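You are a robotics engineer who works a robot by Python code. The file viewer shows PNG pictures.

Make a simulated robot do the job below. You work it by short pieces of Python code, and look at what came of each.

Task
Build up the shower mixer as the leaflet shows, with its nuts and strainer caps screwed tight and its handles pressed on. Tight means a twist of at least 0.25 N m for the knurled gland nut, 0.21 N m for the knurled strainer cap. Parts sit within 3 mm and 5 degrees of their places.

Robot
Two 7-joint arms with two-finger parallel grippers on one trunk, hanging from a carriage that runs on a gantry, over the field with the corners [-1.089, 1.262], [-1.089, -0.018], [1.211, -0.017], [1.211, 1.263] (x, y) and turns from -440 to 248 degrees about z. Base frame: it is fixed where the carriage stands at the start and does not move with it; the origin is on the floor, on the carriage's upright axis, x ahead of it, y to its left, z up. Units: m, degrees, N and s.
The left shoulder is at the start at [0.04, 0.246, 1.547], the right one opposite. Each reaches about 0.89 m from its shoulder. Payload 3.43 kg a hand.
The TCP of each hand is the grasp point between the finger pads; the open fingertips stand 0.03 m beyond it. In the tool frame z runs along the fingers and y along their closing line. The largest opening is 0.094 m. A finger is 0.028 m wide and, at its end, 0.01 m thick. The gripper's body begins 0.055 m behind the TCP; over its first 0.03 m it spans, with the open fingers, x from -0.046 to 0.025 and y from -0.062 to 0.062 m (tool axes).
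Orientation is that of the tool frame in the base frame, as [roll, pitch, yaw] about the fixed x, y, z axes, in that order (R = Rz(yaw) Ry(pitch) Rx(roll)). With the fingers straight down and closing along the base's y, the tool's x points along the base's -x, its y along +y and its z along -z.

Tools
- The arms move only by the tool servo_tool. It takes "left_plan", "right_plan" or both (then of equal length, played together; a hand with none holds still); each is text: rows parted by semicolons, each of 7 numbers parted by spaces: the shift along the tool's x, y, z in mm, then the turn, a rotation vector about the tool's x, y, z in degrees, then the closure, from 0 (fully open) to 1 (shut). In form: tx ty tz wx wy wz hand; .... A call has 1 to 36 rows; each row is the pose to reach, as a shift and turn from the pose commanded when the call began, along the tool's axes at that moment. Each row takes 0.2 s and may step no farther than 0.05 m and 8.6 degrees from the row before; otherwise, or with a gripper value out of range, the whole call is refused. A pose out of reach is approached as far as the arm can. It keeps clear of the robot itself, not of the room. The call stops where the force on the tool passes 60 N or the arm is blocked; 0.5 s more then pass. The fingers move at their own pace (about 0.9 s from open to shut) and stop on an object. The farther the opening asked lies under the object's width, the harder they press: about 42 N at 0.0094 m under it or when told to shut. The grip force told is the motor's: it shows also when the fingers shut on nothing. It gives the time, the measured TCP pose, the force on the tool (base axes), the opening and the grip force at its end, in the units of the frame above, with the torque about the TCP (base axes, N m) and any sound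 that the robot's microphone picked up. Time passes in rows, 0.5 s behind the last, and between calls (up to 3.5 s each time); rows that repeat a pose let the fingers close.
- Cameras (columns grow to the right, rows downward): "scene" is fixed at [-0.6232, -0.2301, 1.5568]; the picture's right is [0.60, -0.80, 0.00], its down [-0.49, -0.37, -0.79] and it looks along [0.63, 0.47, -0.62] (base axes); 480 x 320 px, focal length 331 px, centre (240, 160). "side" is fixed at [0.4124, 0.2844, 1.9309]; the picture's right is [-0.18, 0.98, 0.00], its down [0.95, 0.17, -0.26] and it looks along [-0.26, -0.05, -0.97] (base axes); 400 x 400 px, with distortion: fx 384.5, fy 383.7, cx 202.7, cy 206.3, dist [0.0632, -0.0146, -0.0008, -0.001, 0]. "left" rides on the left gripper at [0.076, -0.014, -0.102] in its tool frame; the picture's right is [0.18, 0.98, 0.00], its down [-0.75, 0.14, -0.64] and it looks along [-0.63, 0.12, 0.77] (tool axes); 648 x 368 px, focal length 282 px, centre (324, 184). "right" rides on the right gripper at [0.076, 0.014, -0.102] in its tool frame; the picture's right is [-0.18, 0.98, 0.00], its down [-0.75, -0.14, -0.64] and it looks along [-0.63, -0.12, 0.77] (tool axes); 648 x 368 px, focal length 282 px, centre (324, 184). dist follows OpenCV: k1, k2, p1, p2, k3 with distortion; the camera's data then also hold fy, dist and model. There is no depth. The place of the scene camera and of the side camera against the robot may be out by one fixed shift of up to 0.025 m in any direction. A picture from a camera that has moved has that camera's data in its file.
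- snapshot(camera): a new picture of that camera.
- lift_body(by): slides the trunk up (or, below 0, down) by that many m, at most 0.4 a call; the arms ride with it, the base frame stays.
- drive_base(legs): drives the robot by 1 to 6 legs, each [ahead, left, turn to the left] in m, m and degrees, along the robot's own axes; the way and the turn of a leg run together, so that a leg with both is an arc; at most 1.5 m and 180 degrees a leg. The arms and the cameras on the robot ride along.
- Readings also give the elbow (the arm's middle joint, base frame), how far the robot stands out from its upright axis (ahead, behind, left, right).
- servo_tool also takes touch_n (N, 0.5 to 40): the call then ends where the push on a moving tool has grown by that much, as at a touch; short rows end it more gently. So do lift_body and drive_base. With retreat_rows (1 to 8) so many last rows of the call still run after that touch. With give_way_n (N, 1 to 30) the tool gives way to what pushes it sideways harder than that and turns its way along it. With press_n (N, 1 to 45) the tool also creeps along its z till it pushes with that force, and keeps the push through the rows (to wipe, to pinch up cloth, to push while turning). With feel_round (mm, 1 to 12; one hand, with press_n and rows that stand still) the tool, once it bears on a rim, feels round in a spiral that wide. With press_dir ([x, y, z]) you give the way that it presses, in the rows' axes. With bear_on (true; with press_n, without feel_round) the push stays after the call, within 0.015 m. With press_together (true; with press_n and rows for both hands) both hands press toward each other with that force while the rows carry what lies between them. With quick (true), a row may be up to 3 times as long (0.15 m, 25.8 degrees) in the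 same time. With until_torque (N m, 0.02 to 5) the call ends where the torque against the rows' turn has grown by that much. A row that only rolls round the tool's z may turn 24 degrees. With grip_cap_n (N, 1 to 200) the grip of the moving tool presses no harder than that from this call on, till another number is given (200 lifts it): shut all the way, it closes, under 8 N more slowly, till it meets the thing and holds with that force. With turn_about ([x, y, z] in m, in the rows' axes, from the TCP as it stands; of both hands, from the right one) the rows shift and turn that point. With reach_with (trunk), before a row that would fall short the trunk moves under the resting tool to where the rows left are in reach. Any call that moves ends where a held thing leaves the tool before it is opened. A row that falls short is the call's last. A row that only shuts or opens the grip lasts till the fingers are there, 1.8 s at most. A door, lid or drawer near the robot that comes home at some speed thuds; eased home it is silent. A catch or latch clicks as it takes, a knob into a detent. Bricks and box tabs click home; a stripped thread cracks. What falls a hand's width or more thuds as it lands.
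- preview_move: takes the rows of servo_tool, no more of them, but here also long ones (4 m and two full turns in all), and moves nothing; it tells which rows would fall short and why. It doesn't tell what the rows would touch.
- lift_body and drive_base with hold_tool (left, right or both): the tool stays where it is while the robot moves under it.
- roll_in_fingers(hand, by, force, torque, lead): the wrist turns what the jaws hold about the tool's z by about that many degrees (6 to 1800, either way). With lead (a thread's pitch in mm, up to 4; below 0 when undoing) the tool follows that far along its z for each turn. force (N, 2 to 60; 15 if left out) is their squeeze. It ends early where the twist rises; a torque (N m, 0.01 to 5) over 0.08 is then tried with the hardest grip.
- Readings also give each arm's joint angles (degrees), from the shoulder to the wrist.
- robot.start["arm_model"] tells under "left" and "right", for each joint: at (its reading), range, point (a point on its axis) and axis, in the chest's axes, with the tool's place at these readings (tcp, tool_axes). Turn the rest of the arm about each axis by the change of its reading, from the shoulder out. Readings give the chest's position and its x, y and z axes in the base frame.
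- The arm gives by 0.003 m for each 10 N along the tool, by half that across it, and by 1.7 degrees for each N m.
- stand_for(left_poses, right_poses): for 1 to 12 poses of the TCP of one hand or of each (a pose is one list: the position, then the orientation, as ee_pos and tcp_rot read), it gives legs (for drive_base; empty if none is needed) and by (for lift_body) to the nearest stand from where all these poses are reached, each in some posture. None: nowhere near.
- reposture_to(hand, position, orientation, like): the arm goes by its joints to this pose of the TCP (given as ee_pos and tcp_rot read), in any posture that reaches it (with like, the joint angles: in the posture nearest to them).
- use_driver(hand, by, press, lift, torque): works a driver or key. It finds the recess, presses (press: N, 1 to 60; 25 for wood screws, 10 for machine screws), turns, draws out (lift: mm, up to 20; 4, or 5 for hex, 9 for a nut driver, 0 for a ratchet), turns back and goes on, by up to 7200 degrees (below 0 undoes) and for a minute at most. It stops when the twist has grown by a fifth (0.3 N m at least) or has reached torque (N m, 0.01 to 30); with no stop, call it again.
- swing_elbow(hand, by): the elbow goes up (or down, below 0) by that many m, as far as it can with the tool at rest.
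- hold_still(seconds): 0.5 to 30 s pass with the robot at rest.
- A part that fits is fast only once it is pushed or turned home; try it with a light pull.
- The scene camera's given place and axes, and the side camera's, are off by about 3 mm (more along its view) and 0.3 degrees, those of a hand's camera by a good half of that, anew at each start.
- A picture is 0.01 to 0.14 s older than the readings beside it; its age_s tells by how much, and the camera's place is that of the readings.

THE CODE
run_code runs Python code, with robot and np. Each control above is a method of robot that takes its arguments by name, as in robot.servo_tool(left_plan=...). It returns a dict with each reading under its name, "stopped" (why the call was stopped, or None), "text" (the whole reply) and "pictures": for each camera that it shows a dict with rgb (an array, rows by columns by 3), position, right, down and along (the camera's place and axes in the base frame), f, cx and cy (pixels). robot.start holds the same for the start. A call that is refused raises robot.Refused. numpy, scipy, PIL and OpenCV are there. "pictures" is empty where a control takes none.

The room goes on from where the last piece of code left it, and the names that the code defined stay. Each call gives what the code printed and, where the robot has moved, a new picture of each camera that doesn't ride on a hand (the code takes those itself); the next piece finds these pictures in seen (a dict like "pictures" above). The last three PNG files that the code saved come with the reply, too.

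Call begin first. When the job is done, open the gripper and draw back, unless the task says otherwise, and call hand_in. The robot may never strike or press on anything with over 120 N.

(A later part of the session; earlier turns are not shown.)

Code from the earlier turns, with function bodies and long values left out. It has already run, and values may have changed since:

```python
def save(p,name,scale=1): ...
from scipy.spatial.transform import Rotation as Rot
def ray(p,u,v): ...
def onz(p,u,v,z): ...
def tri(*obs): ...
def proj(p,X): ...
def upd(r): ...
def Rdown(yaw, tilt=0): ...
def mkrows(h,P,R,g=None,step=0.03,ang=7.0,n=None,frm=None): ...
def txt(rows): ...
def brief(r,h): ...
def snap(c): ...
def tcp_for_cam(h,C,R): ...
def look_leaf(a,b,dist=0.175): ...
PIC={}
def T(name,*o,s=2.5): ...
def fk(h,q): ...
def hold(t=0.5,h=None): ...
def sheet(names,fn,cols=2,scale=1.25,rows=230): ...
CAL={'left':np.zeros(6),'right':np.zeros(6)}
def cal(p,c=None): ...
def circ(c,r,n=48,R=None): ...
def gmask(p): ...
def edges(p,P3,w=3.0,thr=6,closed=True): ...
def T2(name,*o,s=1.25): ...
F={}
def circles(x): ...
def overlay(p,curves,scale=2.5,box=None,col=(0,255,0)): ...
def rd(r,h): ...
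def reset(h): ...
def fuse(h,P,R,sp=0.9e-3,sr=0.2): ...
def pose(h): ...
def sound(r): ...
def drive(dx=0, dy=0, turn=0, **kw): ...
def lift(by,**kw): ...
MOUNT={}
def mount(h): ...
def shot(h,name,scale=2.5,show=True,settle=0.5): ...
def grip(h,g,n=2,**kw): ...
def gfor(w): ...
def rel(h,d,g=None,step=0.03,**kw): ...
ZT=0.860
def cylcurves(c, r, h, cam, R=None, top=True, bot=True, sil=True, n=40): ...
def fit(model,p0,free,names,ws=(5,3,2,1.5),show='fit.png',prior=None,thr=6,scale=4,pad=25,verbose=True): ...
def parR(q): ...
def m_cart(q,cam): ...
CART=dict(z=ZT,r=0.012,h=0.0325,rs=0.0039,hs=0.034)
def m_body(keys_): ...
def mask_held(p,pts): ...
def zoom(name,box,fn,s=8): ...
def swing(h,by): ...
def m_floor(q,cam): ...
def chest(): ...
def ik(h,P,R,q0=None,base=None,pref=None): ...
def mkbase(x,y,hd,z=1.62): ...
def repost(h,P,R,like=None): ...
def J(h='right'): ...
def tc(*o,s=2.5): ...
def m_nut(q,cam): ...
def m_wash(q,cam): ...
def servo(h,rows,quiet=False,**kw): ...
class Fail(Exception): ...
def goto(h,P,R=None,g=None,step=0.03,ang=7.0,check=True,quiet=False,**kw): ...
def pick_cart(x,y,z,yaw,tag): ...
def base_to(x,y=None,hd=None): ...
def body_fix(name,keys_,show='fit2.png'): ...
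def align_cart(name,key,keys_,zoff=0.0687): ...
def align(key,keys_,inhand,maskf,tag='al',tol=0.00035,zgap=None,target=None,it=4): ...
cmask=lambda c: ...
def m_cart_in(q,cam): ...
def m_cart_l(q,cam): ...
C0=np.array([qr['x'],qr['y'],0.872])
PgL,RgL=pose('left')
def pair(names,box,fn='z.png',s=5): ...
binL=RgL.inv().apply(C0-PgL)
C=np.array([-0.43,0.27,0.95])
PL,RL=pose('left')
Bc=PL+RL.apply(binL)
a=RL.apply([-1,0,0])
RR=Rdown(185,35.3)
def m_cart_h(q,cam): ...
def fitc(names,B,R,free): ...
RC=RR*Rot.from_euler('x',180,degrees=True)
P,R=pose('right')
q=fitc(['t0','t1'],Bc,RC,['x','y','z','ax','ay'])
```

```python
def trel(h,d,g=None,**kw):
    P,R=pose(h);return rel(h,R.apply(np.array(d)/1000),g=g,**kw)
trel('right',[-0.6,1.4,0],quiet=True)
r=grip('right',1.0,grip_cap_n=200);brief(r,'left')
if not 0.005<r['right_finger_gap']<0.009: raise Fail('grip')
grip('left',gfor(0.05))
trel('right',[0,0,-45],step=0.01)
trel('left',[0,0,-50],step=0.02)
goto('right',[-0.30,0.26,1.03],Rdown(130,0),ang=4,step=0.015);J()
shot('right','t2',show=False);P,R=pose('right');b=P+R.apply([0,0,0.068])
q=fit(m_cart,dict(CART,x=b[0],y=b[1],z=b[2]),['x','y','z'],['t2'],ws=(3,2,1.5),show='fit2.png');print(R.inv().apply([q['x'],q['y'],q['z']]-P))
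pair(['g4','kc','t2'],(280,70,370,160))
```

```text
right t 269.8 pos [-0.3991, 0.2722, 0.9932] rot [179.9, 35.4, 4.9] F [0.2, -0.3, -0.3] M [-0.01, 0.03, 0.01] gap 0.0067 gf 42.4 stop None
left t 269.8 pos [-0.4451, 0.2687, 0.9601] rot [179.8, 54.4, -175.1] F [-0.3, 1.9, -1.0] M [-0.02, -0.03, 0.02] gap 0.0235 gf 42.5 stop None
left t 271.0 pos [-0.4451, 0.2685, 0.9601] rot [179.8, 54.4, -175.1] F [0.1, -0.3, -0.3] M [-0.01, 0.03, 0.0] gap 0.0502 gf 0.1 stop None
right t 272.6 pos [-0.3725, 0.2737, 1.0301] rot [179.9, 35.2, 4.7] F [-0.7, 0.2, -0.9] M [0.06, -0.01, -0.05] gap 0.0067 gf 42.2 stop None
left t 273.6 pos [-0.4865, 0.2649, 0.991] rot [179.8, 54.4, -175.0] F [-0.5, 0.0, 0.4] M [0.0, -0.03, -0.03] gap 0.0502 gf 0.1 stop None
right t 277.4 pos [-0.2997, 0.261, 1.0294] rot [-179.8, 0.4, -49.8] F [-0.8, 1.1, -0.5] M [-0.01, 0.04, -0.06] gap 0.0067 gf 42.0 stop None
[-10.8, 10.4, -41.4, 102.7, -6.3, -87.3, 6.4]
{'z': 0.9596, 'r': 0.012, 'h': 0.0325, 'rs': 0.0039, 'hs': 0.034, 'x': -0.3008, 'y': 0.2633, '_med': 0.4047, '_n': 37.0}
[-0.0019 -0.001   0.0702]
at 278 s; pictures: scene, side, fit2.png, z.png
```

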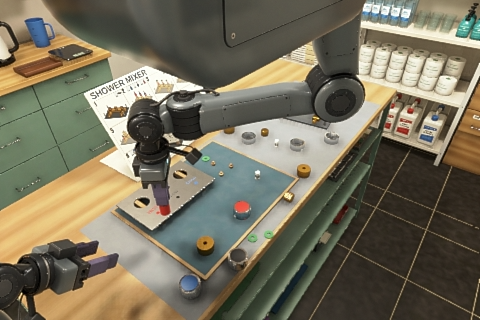

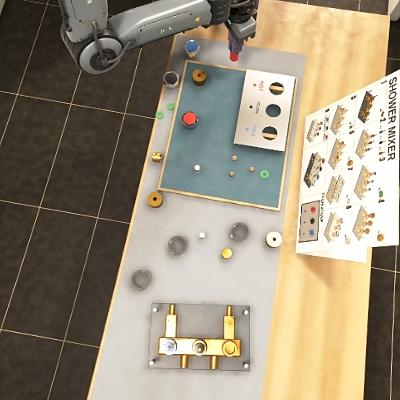

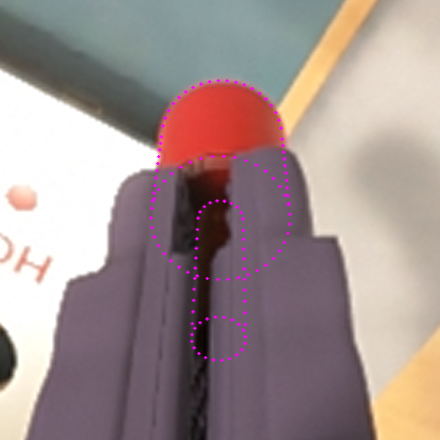

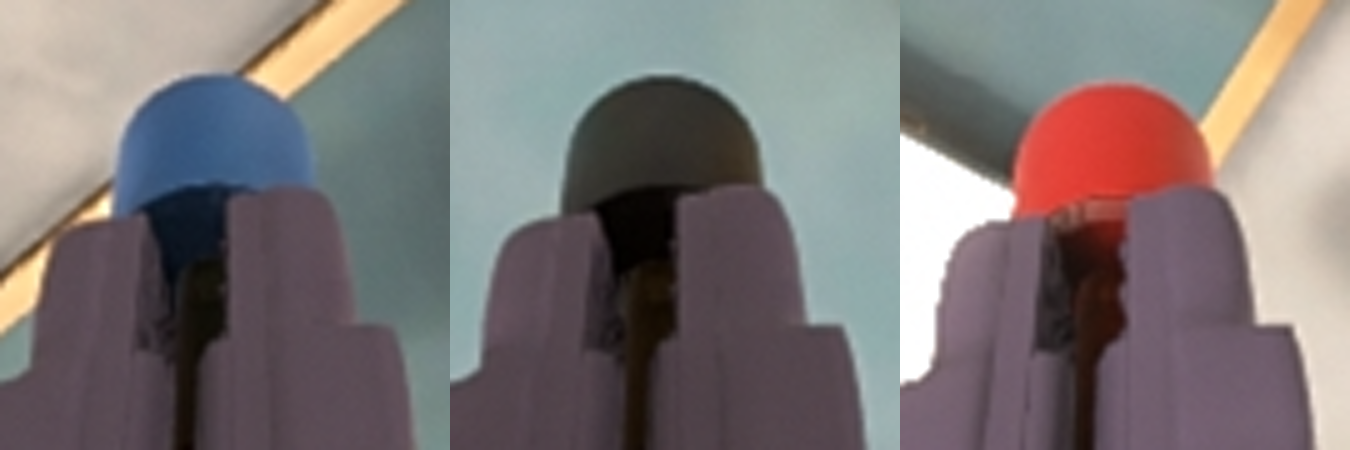

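```python
goto('left',[-0.60,0.24,1.08],Rdown(40,20),quiet=True);J('left')
goto('left',[-0.62,0.22,1.14],Rdown(90,0),quiet=True);J('left')
goto('right',[-0.2,0.27,1.03],Rdown(70,0),quiet=True,ang=5);J()
lift(0.02)
base_to(0.17,0.0,90)
goto('right',[0.32,0.27,1.0],Rdown(60),quiet=True)
goto('right',[0.32,0.27,0.937],Rdown(60),quiet=True);J()
shot('right','t3',show=False)
r=rel('right',[0,0,-0.016],step=0.001,touch_n=3)
zs=[pose('right')[0][2]]
shot('right','t4',show=False);P,R=pose('right');zoffR=P[2]-ZT;print(zoffR)
q=fit(m_cart,dict(CART,x=P[0],y=P[1],z=ZT),['x','y'],['t4'],ws=(3,2,1.5),show='fit2.png');print(R.inv().apply([q['x'],q['y'],q['z']]-P))
```

```text
[-37.7, 18.5, 12.8, 122.3, -64.4, -49.2, 19.2]
[7.5, 62.6, -44.9, 133.0, -84.0, -43.9, 145.7]
[-20.5, 9.3, -26.3, 108.8, 15.8, -86.2, 29.7]
chest [-0.3483, 0.0021, 1.6204] None [-0.6201, 0.2213, 1.1589] [-0.2003, 0.2682, 1.0509]
base [0.1697, -0.0014, 90.5] None [-0.1068, 0.2082, 1.1593] [0.3106, 0.2736, 1.0509]
[-18.9, -1.1, -17.0, 86.2, 16.8, -67.4, 30.6]
right t 294.8 pos [0.3196, 0.2705, 0.9277] rot [179.8, 0.1, -120.2] F [-0.4, -0.6, 0.5] M [0.01, 0.02, -0.04] gap 0.0067 gf 41.8 stop stopped in row 13 (right hand): the force on the tool changed by as much as was asked; the commanded pose now lies on the row's line, as far along as the tool got
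   >> stopped in row 13 (right hand): the force on the tool changed by as much as was asked; the commanded pose now lies on the row's line, as far along as the tool got
0.06780309494718406
{'z': 0.86, 'r': 0.012, 'h': 0.0325, 'rs': 0.0039, 'hs': 0.034, 'x': 0.3201, 'y': 0.2707, '_med': 0.2864, '_n': 34.0}
[-0.0011 -0.0007  0.0678]
at 295 s; pictures: scene, side, fit2.png
```

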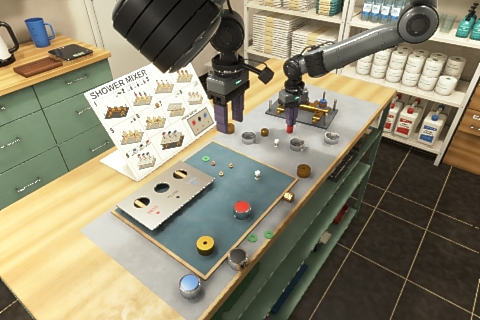

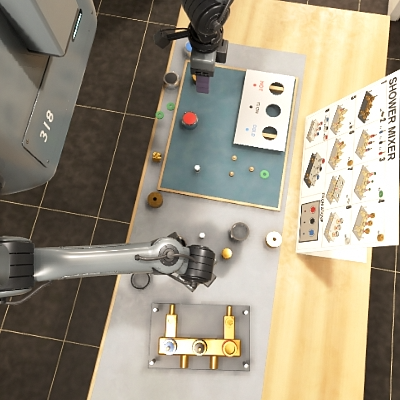

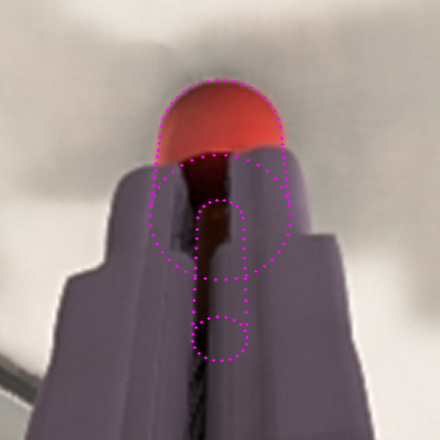

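```python
RIN=np.array([-0.0011,-0.0006,0.0678])
rel('right',[0,0,0.12],quiet=True)
base_to(0.25,0.0)
R=Rdown(25)
goto('right',[*(F['bh']-R.apply(RIN))[:2],1.05],R,quiet=True)
goto('right',F['bh']-R.apply(RIN)+[0,0,0.012],R,quiet=True);J()
align('bh',['bh','bm','ih','p3','p4','ic'],RIN,cmask,it=2,tol=0.001)
rel('right',[0,0,-0.008],step=0.004,quiet=True)
align('bh',['bh','bm','ih','p3','p4','ic'],RIN,cmask)
r=rel('right',[0,0,-0.030],step=0.001,touch_n=5)
print('bottom z',pose('right')[0][2]-0.0678)
shot('right','g9',show=False);zoom('g9',(270,45,380,150),'z.png',6)
```

```text
base [0.2476, 0.0022, 90.0] None [-0.0298, 0.2112, 1.1593] [0.3975, 0.27, 1.0477]
[-6.2, -5.5, -1.5, 86.1, 29.1, -78.4, 37.3]
body seen at [ 0.8101  1.0018 -1.0838] med 0.27 149
need [  1.1366   3.3665 -13.1829]
body seen at [ 0.1086  0.508  -0.228 ] med 0.16 147
need [ -0.9687  -0.4333 -12.4325]
Traceback (most recent call last):
  File "code58", line 8, in <module>
    align('bh',['bh','bm','ih','p3','p4','ic'],RIN,cmask,it=2,tol=0.001)
    ~~~~~^^^^^^^^^^^^^^^^^^^^^^^^^^^^^^^^^^^^^^^^^^^^^^^^^^^^^^^^^^^^^^^
  File "code40", line 11, in align
    if np.linalg.norm(d[:2])>0.001: raise Fail('no convergence')
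                                    ^^^^^^^^^^^^^^^^^^^^^^^^^^^^
Fail: no convergence
at 302 s; pictures: scene, side, fit2.png
```

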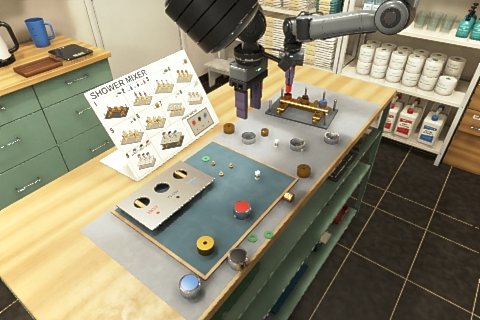

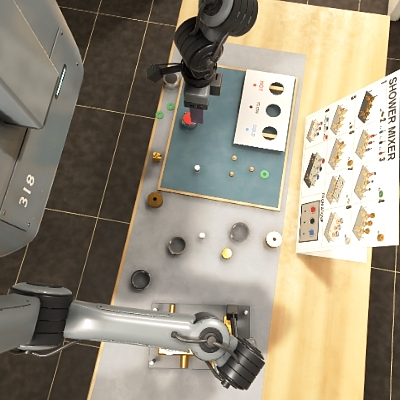

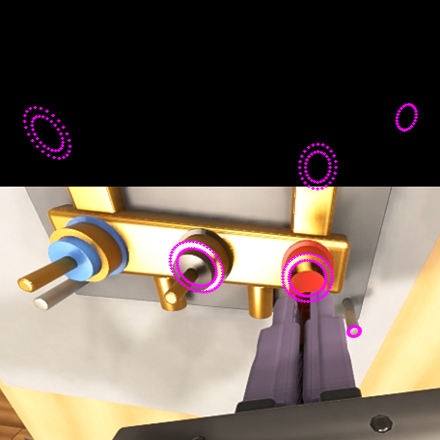

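```python
rel('right',[0,0,-0.008],step=0.004,quiet=True)
align('bh',['bh','p3','p2'],RIN,cmask,it=5)
r=rel('right',[0,0,-0.030],step=0.001,touch_n=5)
print('bottom z',pose('right')[0][2]-0.0678)
shot('right','g9',show=False);zoom('g9',(270,45,380,150),'z.png',6)
```

```text
body seen at [ 0.2729 -0.3033  0.1374] med 0.18 71
need [ 0.7112 -0.8897 -3.3453]
body seen at [-0.2086 -0.7481  0.046 ] med 0.22 85
need [-0.712  -0.5641 -3.1391]
body seen at [ 0.2352 -0.5634 -0.1645] med 0.22 74
need [ 0.1646 -0.0005 -3.1275]
right t 312.0 pos [0.4856, 0.3804, 0.9607] rot [179.9, -0.1, -155.0] F [0.8, -0.3, 1.1] M [-0.06, -0.05, -0.02] gap 0.0067 gf 41.7 stop stopped in row 31 (right hand): the force on the tool changed by as much as was asked; the commanded pose now lies on the row's line, as far along as the tool got
   >> stopped in row 31 (right hand): the force on the tool changed by as much as was asked; the commanded pose now lies on the row's line, as far along as the tool got
bottom z 0.8929
at 313 s; pictures: scene, side, fit2.png, z.png
```

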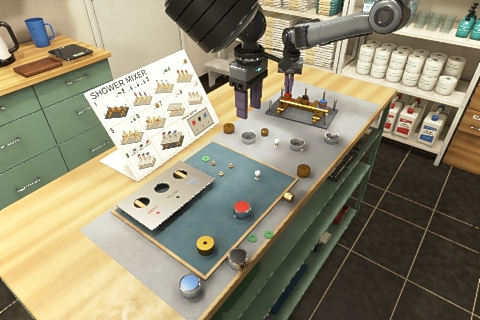

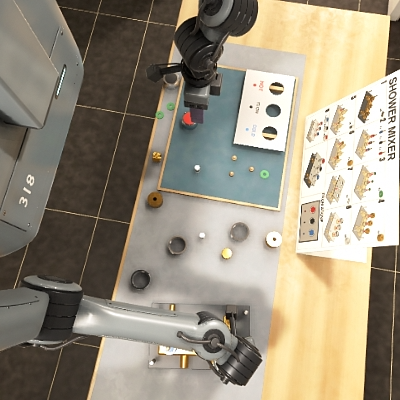

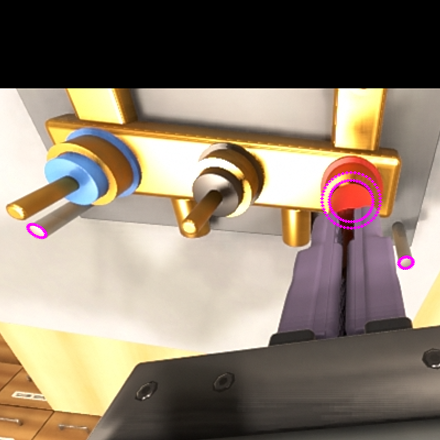

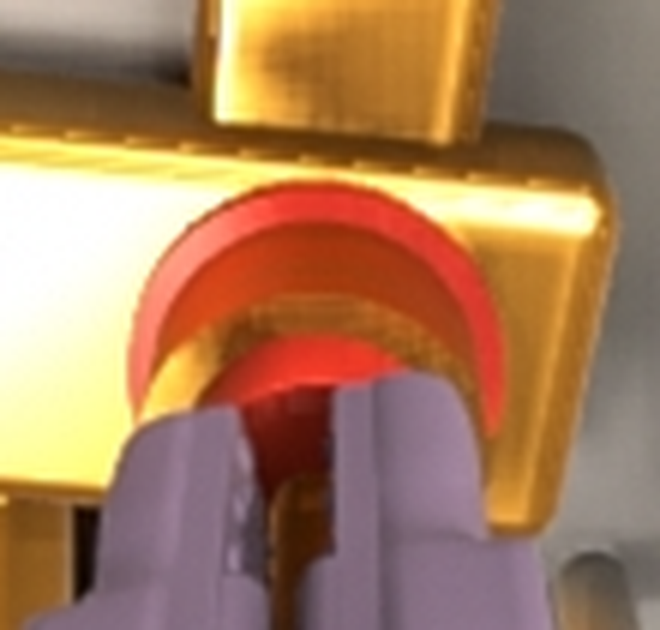

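```python
grip('right',gfor(0.03),quiet=True)
rel('right',[0,0,0.07],quiet=True)
goto('right',[0.47,0.30,1.03],Rdown(20,0),g=0,quiet=True);shot('right','m3',show=False);J()
goto('right',[0.455,0.30,1.0],Rdown(20,30),g=0,quiet=True);shot('right','m4');J()
for k,fn in(('bc','fit1.png'),('bm',None),('bh','fit2.png')):
    q=fit(m_cart_in,dict(CART,x=F[k][0],y=F[k][1],z=0.895),['x','y','z','hs'],['m3','m4'],show=fn)
```

```text
[-19.8, -1.9, -9.5, 103.0, 37.9, -81.8, 40.7]
[8.7, 20.8, -75.5, 82.7, 79.1, -86.3, 65.0]
{'z': 0.8932, 'r': 0.012, 'h': 0.0325, 'rs': 0.0039, 'hs': 0.0354, 'x': 0.5095, 'y': 0.2337, '_med': 0.3043, '_n': 127.0}
{'z': 0.8931, 'r': 0.012, 'h': 0.0325, 'rs': 0.0039, 'hs': 0.0355, 'x': 0.4979, 'y': 0.3076, '_med': 0.2572, '_n': 173.0}
{'z': 0.8929, 'r': 0.012, 'h': 0.0325, 'rs': 0.0039, 'hs': 0.034, 'x': 0.4859, 'y': 0.3809, '_med': 0.2527, '_n': 54.0}
at 319 s; pictures: scene, side, m4.png, fit1.png, fit2.png
```

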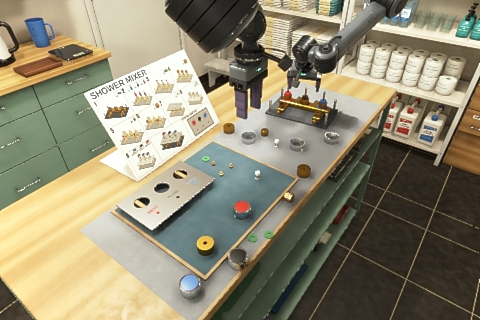

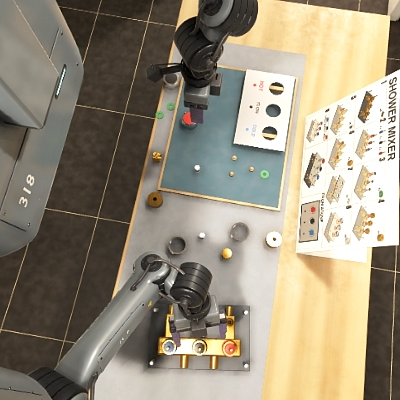

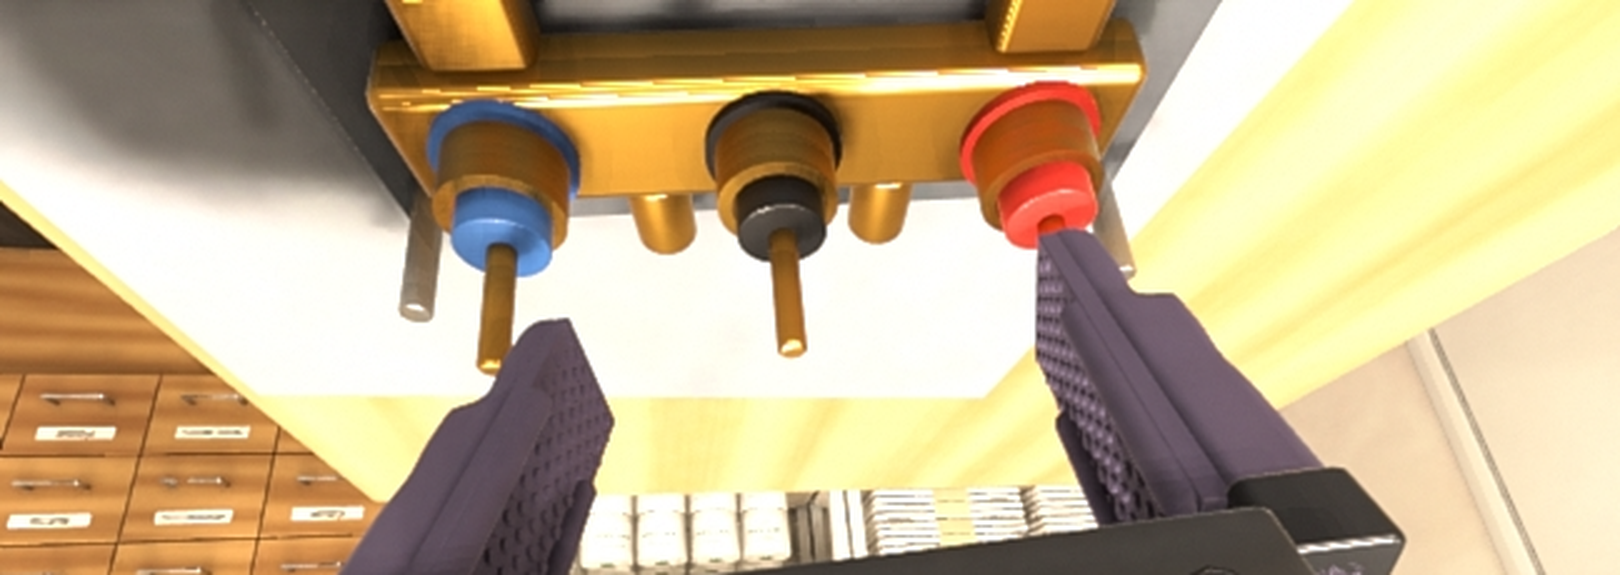

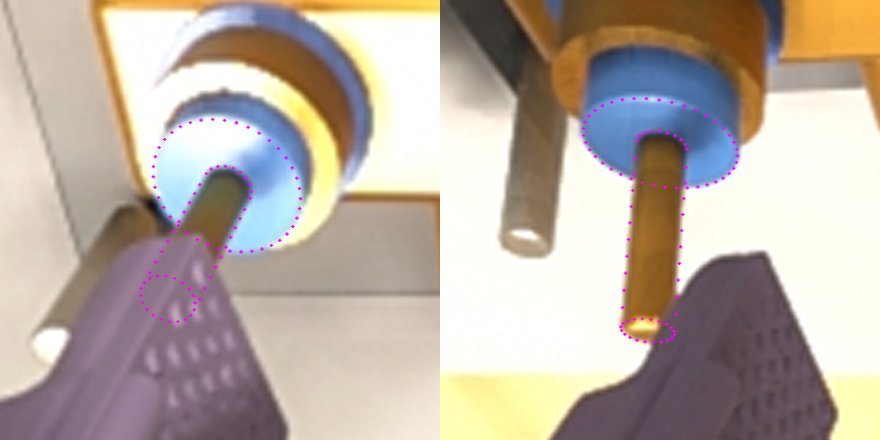

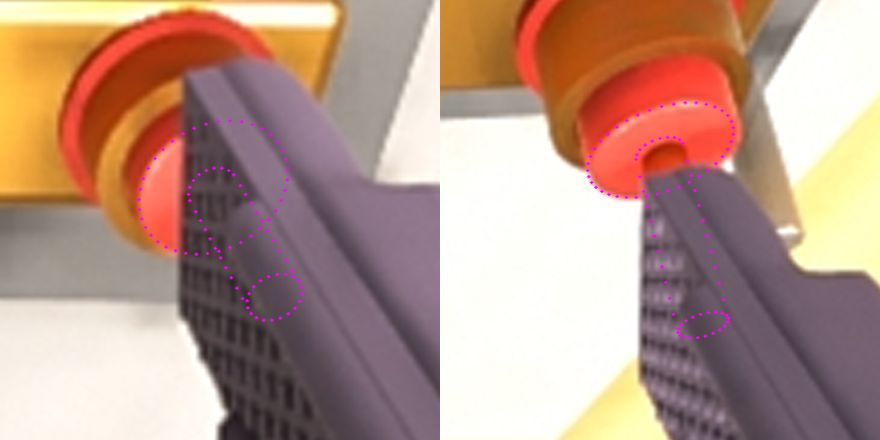

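```python
goto('right',[0.47,0.30,1.04],Rdown(60,0),quiet=True);J()
goto('right',[0.42,0.30,1.04],Rdown(90,0),quiet=True);J()
base_to(-0.2,0.0)
goto('right',[0.0,0.40,0.96],Rdown(90),g=gfor(0.04));J()
shot('right','w0')
WASH=dict(r=0.0124,ri=0.0046)
qw=fit(m_wash,dict(WASH,x=0.0,y=0.404,z=0.872),['x','y','z','r','ri'],['w0','a1','a2'])
```

```text
[-21.5, 1.6, -7.6, 106.5, 14.1, -84.9, 23.8]
[-19.5, 5.8, -16.2, 105.6, 4.2, -85.1, 13.5]
base [-0.1865, -0.0024, 90.2] None [-0.4679, 0.2036, 1.1585] [-0.0181, 0.2954, 1.0415]
right t 326.4 pos [-0.0021, 0.4004, 0.9591] rot [-179.9, -0.2, -90.3] F [-1.0, 0.3, 0.4] M [0.01, -0.02, 0.0] gap 0.0395 gf 0.0 stop None
[-0.3, 0.0, -8.8, 74.1, 0.3, -74.0, 9.1]
{'r': 0.0124, 'ri': 0.0045, 'x': -0.0011, 'y': 0.4067, 'z': 0.8723, '_med': 0.3924, '_n': 185.0}
at 327 s; pictures: scene, side, w0.png, fit.png
```

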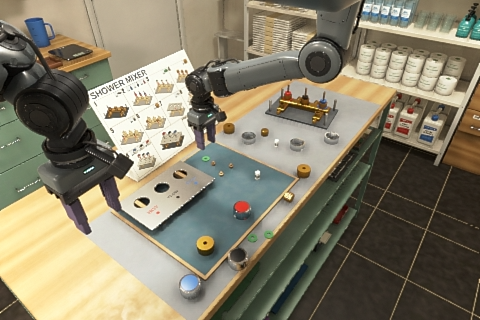

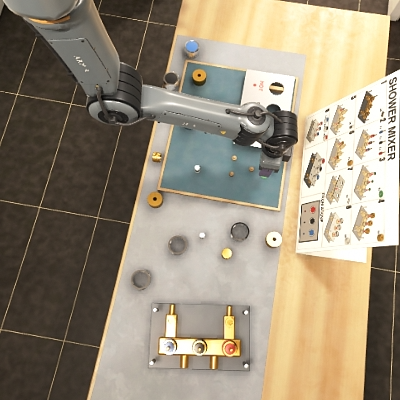

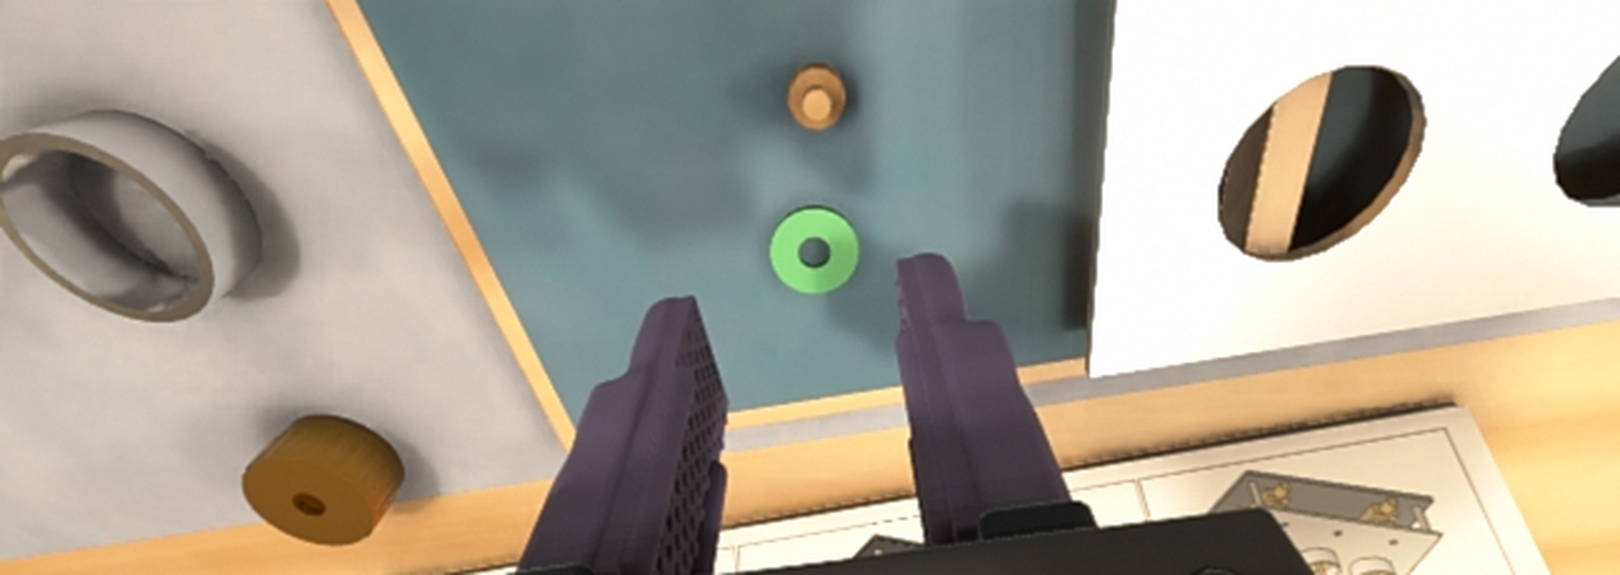

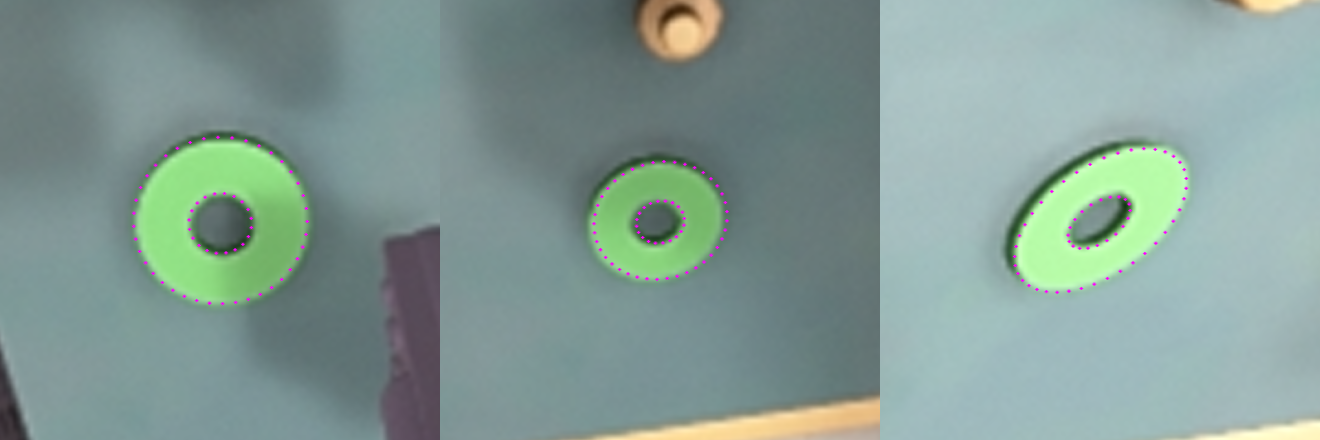

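```python
def wash_fit(name,x,y,z,show='fit1.png',free=('x','y')):
    return fit(m_wash,dict(WASH,x=x,y=y,z=z),list(free),[name],ws=(4,3,2,1.5),show=show,verbose=False)
def pick_wash(x,y,zf,yaw,tag,gap=0.036):
    goto('right',[x,y,zf+0.03+0.012],Rdown(yaw),g=gfor(gap),step=0.015,quiet=True);grip('right',gfor(gap),quiet=True)
    for i in range(3):
        shot('right',tag+'a',show=False);q=wash_fit(tag+'a',x,y,zf+0.003,free=('x','y'));x,y=q['x'],q['y']
        d=np.array([x,y])-pose('right')[0][:2];print('off',d*1000,q['_med'],q['_n'])
        if np.linalg.norm(d)>0.005: raise Fail('off')
        if i==0: goto('right',[x,y,zf+0.03+0.005],Rdown(yaw),quiet=True)
        elif np.linalg.norm(d)>0.0005: rel('right',[*d,0],quiet=True)
        else: break
    r=rel('right',[0,0,-0.009],step=0.001,touch_n=2.5)
    if not r['stopped']: raise Fail('no floor')
    print('floor',pose('right')[0][2]-0.03)
    shot('right',tag+'b',show=False)
    grip('right',1.0,grip_cap_n=12)
    shot('right',tag+'c',show=False)
    rel('right',[0,0,0.008],step=0.004)
    shot('right',tag+'d',show=False);hold(2,'right');shot('right',tag+'e',show=False)
    pair([tag+k for k in 'bcde'],(275,80,375,190),s=4)
pick_wash(qw['x'],qw['y'],0.869,90,'w1')
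```

```text
off [-1.4188  0.8474] 0.11874880812023458 62
off [0.2558 0.2846] 0.05996834947626796 60
right t 332.4 pos [-0.0018, 0.408, 0.8977] rot [-180.0, 0.0, -89.9] F [0.3, -1.9, 4.5] M [0.01, 0.14, 0.03] gap 0.0364 gf 0.1 stop stopped in row 8 (right hand): the force on the tool changed by as much as was asked; the commanded pose now lies on the row's line, as far along as the tool got
   >> stopped in row 8 (right hand): the force on the tool changed by as much as was asked; the commanded pose now lies on the row's line, as far along as the tool got
floor 0.8677
right t 334.7 pos [-0.0007, 0.4083, 0.8979] rot [-179.9, 0.0, -89.9] F [-0.3, 0.1, 0.0] M [-0.01, 0.04, -0.03] gap 0.0241 gf 9.3 stop None
right t 336.4 pos [-0.002, 0.408, 0.9064] rot [-179.9, 0.0, -89.9] F [-0.8, -0.3, -0.4] M [-0.03, 0.0, 0.0] gap 0.0241 gf 9.9 stop None
right t 338.9 pos [-0.002, 0.4079, 0.9061] rot [-179.9, 0.0, -89.9] F [0.5, -0.1, 0.1] M [0.02, -0.02, 0.02] gap 0.0241 gf 10.2 stop None
at 339 s; pictures: scene, side, fit1.png, z.png
```

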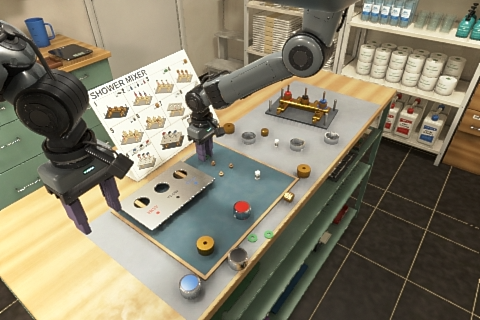

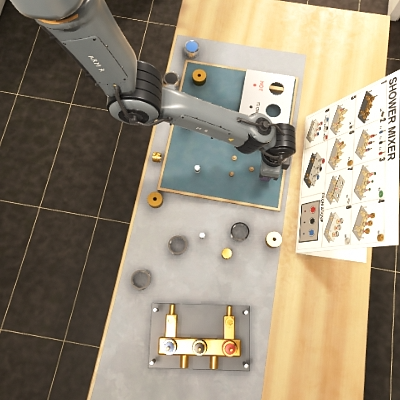

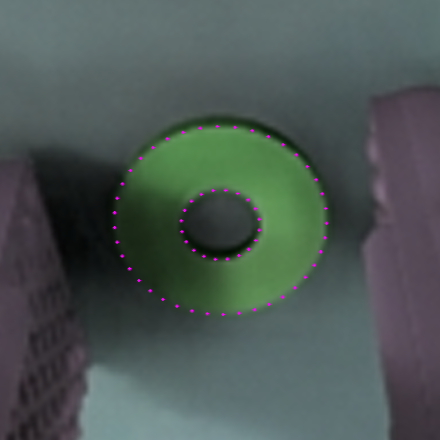

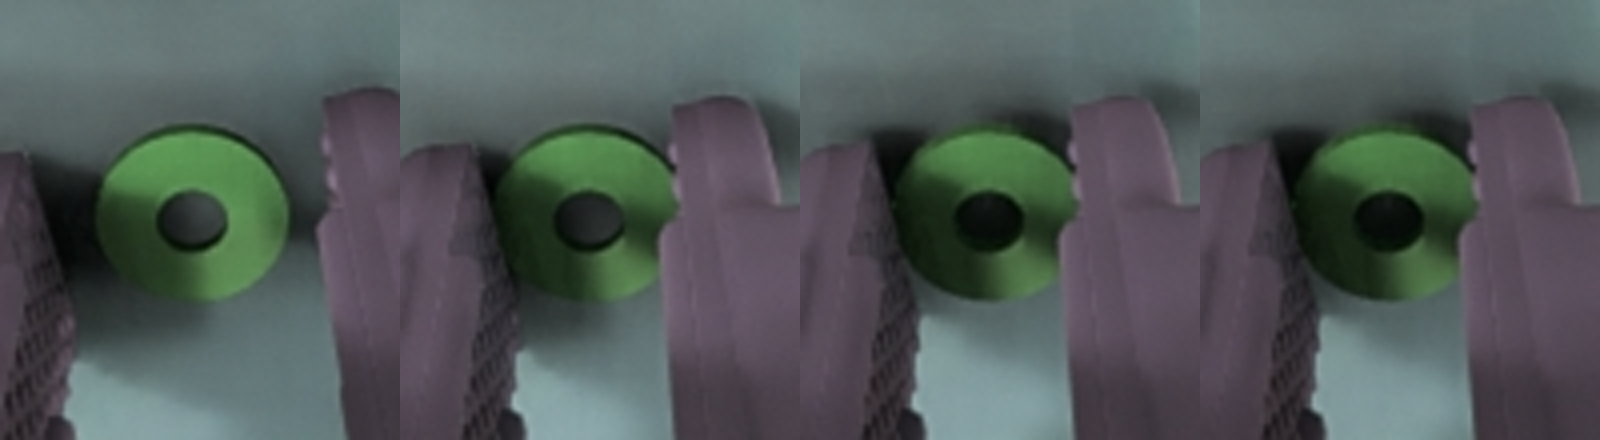

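```python
print('wash w/ near views');q=fit(m_wash,dict(WASH,x=-0.0015,y=0.4075,z=0.871),['x','y','z','r','ri'],['w0','w1a','w1b'],show=None)
def m_wash3(q,cam):
    c=np.array([q['x'],q['y'],q['z']])
    return cylcurves(c-[0,0,q['t']],q['r'],q['t'],cam,sil=False)+[(circ(c,q['ri'],20),True)]
q=fit(m_wash3,dict(q,t=0.003),['x','y','z','t'],['w1b'],ws=(1.5,1.2,1),show='fit1.png')
Bm=MOUNT['right'][1].as_matrix()
CAL0=CAL['right'].copy()
CAL['right'][:3]+=Bm.T@np.array([0,0,0.0015]);print(CAL['right'])
for k in F: F[k]=F[k]-[0,0,0.0015]
print('cart on table');q=fit(m_cart,dict(CART,x=-0.0895,y=0.0885,h=0.032,hs=0.0355),['x','y','z'],['g0','g1','g2','g3','a4','a5'],show=None)
print('cart on tray');q=fit(m_cart,dict(CART,x=-0.213,y=0.167,z=0.868,h=0.032,hs=0.0355),['x','y','z'],['h0','h1','ka','kb'],show=None)
q=fit(m_cart_in,dict(CART,x=F['bm'][0],y=F['bm'][1],z=0.893,h=0.032,hs=0.0355),['x','y','z'],['m0','m1','m2','m3','m4'],show=None)
```

```text
wash w/ near views
{'r': 0.0123, 'ri': 0.0046, 'x': -0.0013, 'y': 0.4069, 'z': 0.8729, '_med': 0.1713, '_n': 182.0}
{'r': 0.0123, 'ri': 0.0046, 'x': -0.0011, 'y': 0.4069, 'z': 0.8726, '_med': 0.0982, '_n': 81.0, 't': 0.0028}
[ 0.0006  0.0003  0.0033  0.0008  0.0001 -0.0028]
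cart on table
{'z': 0.8593, 'r': 0.012, 'h': 0.032, 'rs': 0.0039, 'hs': 0.0355, 'x': -0.0897, 'y': 0.0897, '_med': 0.4552, '_n': 581.0}
cart on tray
{'z': 0.8653, 'r': 0.012, 'h': 0.032, 'rs': 0.0039, 'hs': 0.0355, 'x': -0.213, 'y': 0.1673, '_med': 0.4693, '_n': 458.0}
{'z': 0.8935, 'r': 0.012, 'h': 0.032, 'rs': 0.0039, 'hs': 0.0355, 'x': 0.497, 'y': 0.3074, '_med': 0.3519, '_n': 407.0}
at 339 s; pictures: fit1.png
```

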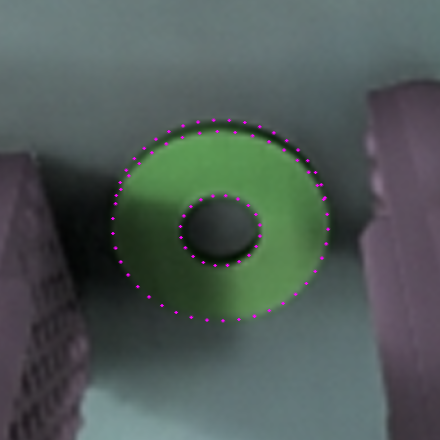

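```python
CART.update(h=0.032,hs=0.0355);WASH.update(r=0.0123)
def wash_inhand(name):
    P,R=PIC[name]['tcp'];c=P+R.apply([0,0,0.0272]);q=wash_fit(name,*c)
    v=R.inv().apply(np.array([q['x'],q['y'],q['z']])-P);print('washer in hand',v*1000,q['_med'],q['_n']);return v
WIN=wash_inhand('w1e')
ZST=0.9607
def stem_fix(name,key,show='fit2.png',withtop=True):
    def m(q,cam):
        c=np.array([q['x'],q['y'],0.893+q['dz']])
        return [(circ(c+[0,0,0.032],0.012,40),True)]+cylcurves(c+[0,0,0.032],0.004,0.0355,cam,n=20,top=withtop)
    q=fit(m,dict(x=F[key][0],y=F[key][1],dz=0),['x','y'],[name],ws=(4,3,2,1.5),show=show,verbose=False)
    print('stem',q['x'],q['y'],round(q['_med'],2),q['_n']);return np.array([q['x'],q['y']])
def align_stem(key,inh,maskf,tol=0.0003,it=4,withtop=True):
    for i in range(it):
        p=shot('right','al',show=False);P,R=p['tcp'];c=P+R.apply(inh);mask_held(p,maskf(c))
        d=stem_fix('al',key,withtop=withtop)-c[:2];print('need',d*1000)
        if np.linalg.norm(d)>0.007: raise Fail('far')
        if np.linalg.norm(d)<tol: return d
        rel('right',[*d,0],quiet=True)
    return d
wmask=lambda c:[circ(c,0.0123),circ(c-[0,0,0.003],0.0123)]
rel('right',[0,-0.03,0.05],quiet=True)
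goto('right',[0.0,0.33,1.03],Rdown(70),quiet=True)
base_to(0.25,0.0)
goto('right',[*F['bh'][:2],ZST+0.03+0.03],Rdown(40),quiet=True);J()
shot('right','w1f');WIN=wash_inhand('w1f')
align_stem('bh',WIN,wmask,it=2)
```

```text
washer in hand [ 1.3992 -0.2754 27.2004] 0.17448681695557916 50
base [0.242, -0.0032, 90.1] None [-0.038, 0.2073, 1.1604] [0.4321, 0.3323, 1.0283]
[-6.7, -2.2, -2.5, 90.9, 22.0, -83.8, 30.6]
washer in hand [ 1.7431 -0.2012 27.2018] 0.27706372472154384 41
stem 0.486103692285835 0.38168639441681584 0.31 76
need [0.9825 2.3126]
stem 0.48605517343403126 0.3819630725609351 0.32 78
need [0.102  0.3737]
at 348 s; pictures: scene, side, w1f.png, fit1.png, fit2.png
```

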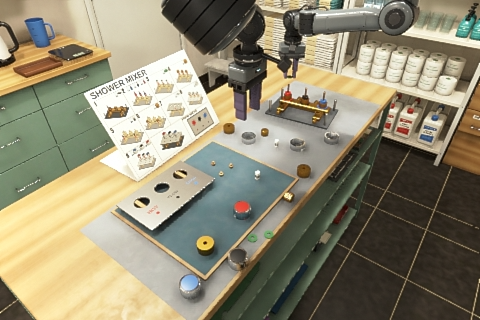

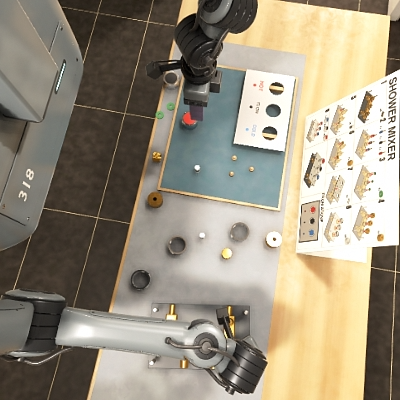

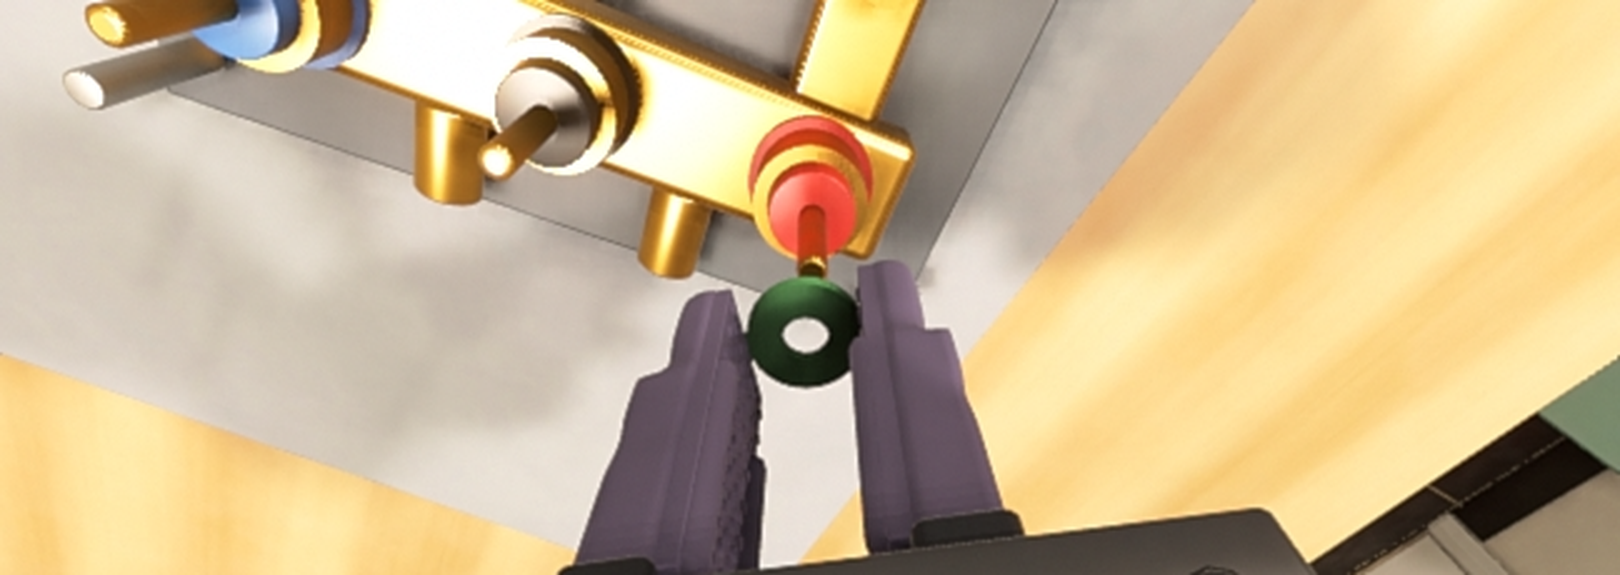

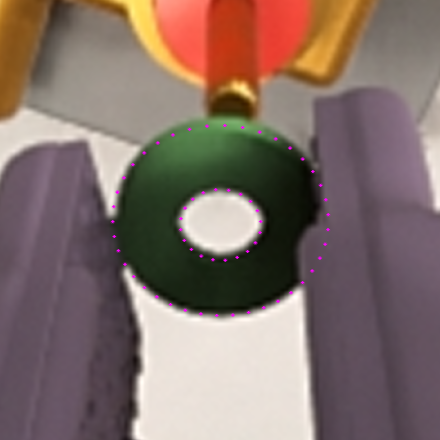

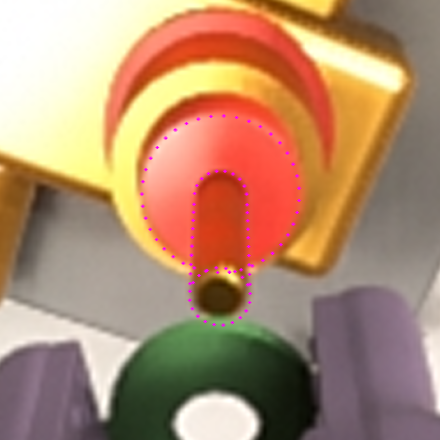

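```python
WIN=np.array([0.0013,-0.00025,0.0272])
P,R=pose('right');rel('right',[0,0,ZST+0.03+0.0025-P[2]],step=0.008,quiet=True)
align_stem('bh',WIN,wmask,withtop=False)
zoom('al',(280,70,370,170),'z.png',7)
```

```text
stem 0.4845784468271364 0.3815582857646574 0.25 40
need [-2.3241 -0.2428]
stem 0.4850011445879624 0.3815678015711328 0.37 34
need [0.6884 0.2644]
stem 0.4851566951102653 0.38120469606227814 0.31 39
need [-0.0656 -0.2888]
at 352 s; pictures: scene, side, fit2.png, z.png
```

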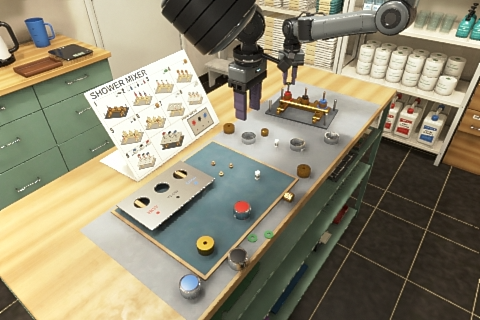

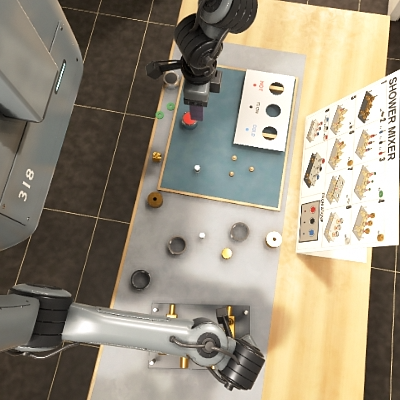

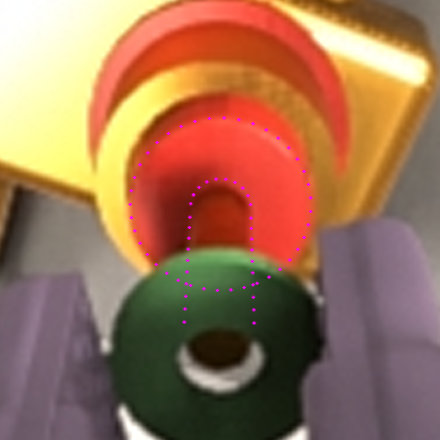

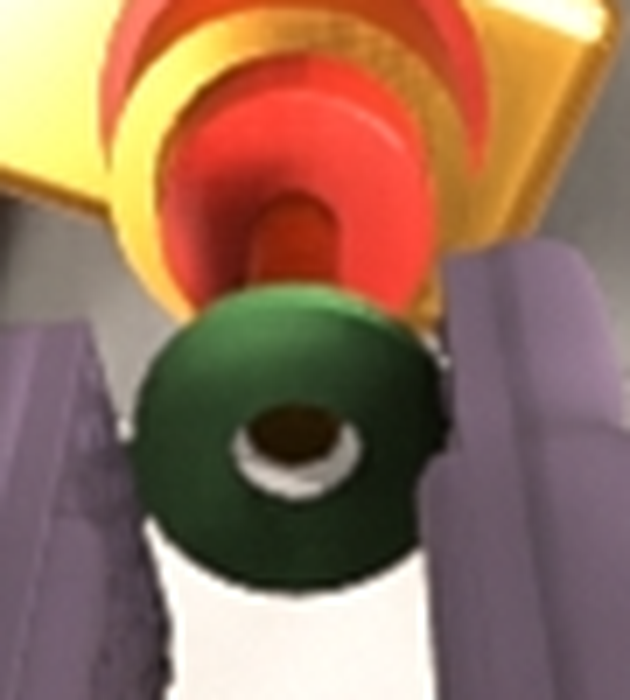

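```python
r=rel('right',[0,0,-0.008],step=0.001,touch_n=2)
shot('right','w1g',show=False);zoom('w1g',(280,70,370,170),'z.png',6)
```

```text
right t 353.7 pos [0.4848, 0.3815, 0.9839] rot [179.9, -0.1, -140.1] F [0.3, -0.3, -0.2] M [0.06, -0.03, 0.03] gap 0.0241 gf 9.9 stop None
at 354 s; pictures: scene, side, z.png
```

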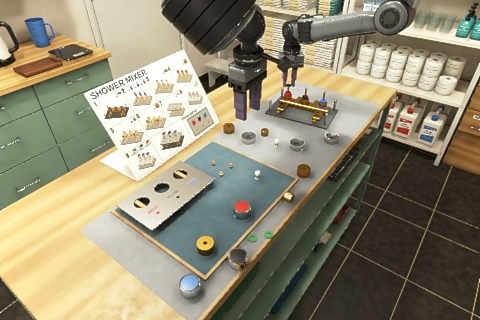

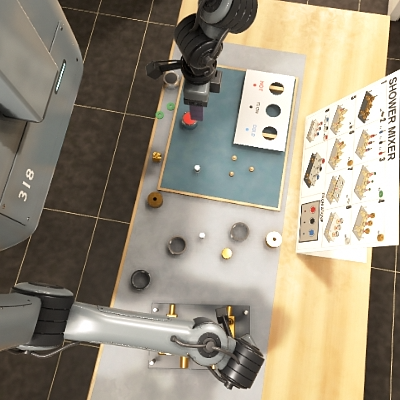

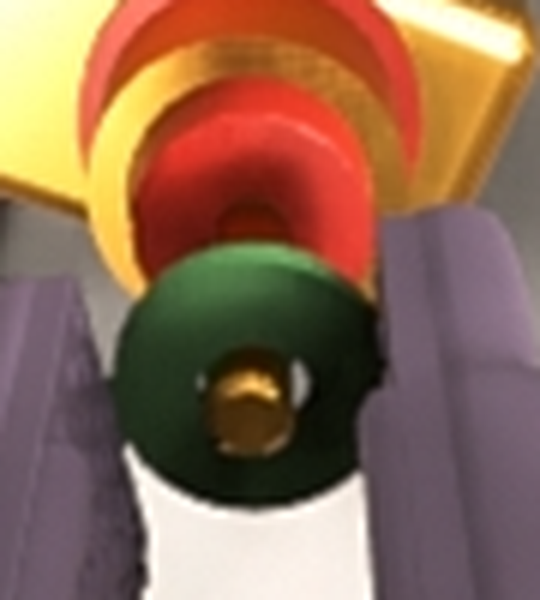

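```python
P,R=pose('right')
r=rel('right',[0,0,0.925+0.03-0.001-P[2]],step=0.001,touch_n=3)
print('tip z',pose('right')[0][2]-0.03)
grip('right',gfor(0.036),quiet=True)
rel('right',[0,0,0.065],quiet=True)
shot('right','w1h',show=False);zoom('w1h',(270,40,380,150),'z.png',6)
```

```text
right t 361.1 pos [0.4872, 0.3833, 0.9563] rot [179.9, -0.1, -140.1] F [-0.4, -0.1, 0.8] M [-0.02, 0.0, 0.03] gap 0.0241 gf 9.9 stop stopped in row 32 (right hand): the force on the tool changed by as much as was asked; the commanded pose now lies on the row's line, as far along as the tool got
   >> stopped in row 32 (right hand): the force on the tool changed by as much as was asked; the commanded pose now lies on the row's line, as far along as the tool got
tip z 0.9263
at 363 s; pictures: scene, side, z.png
```

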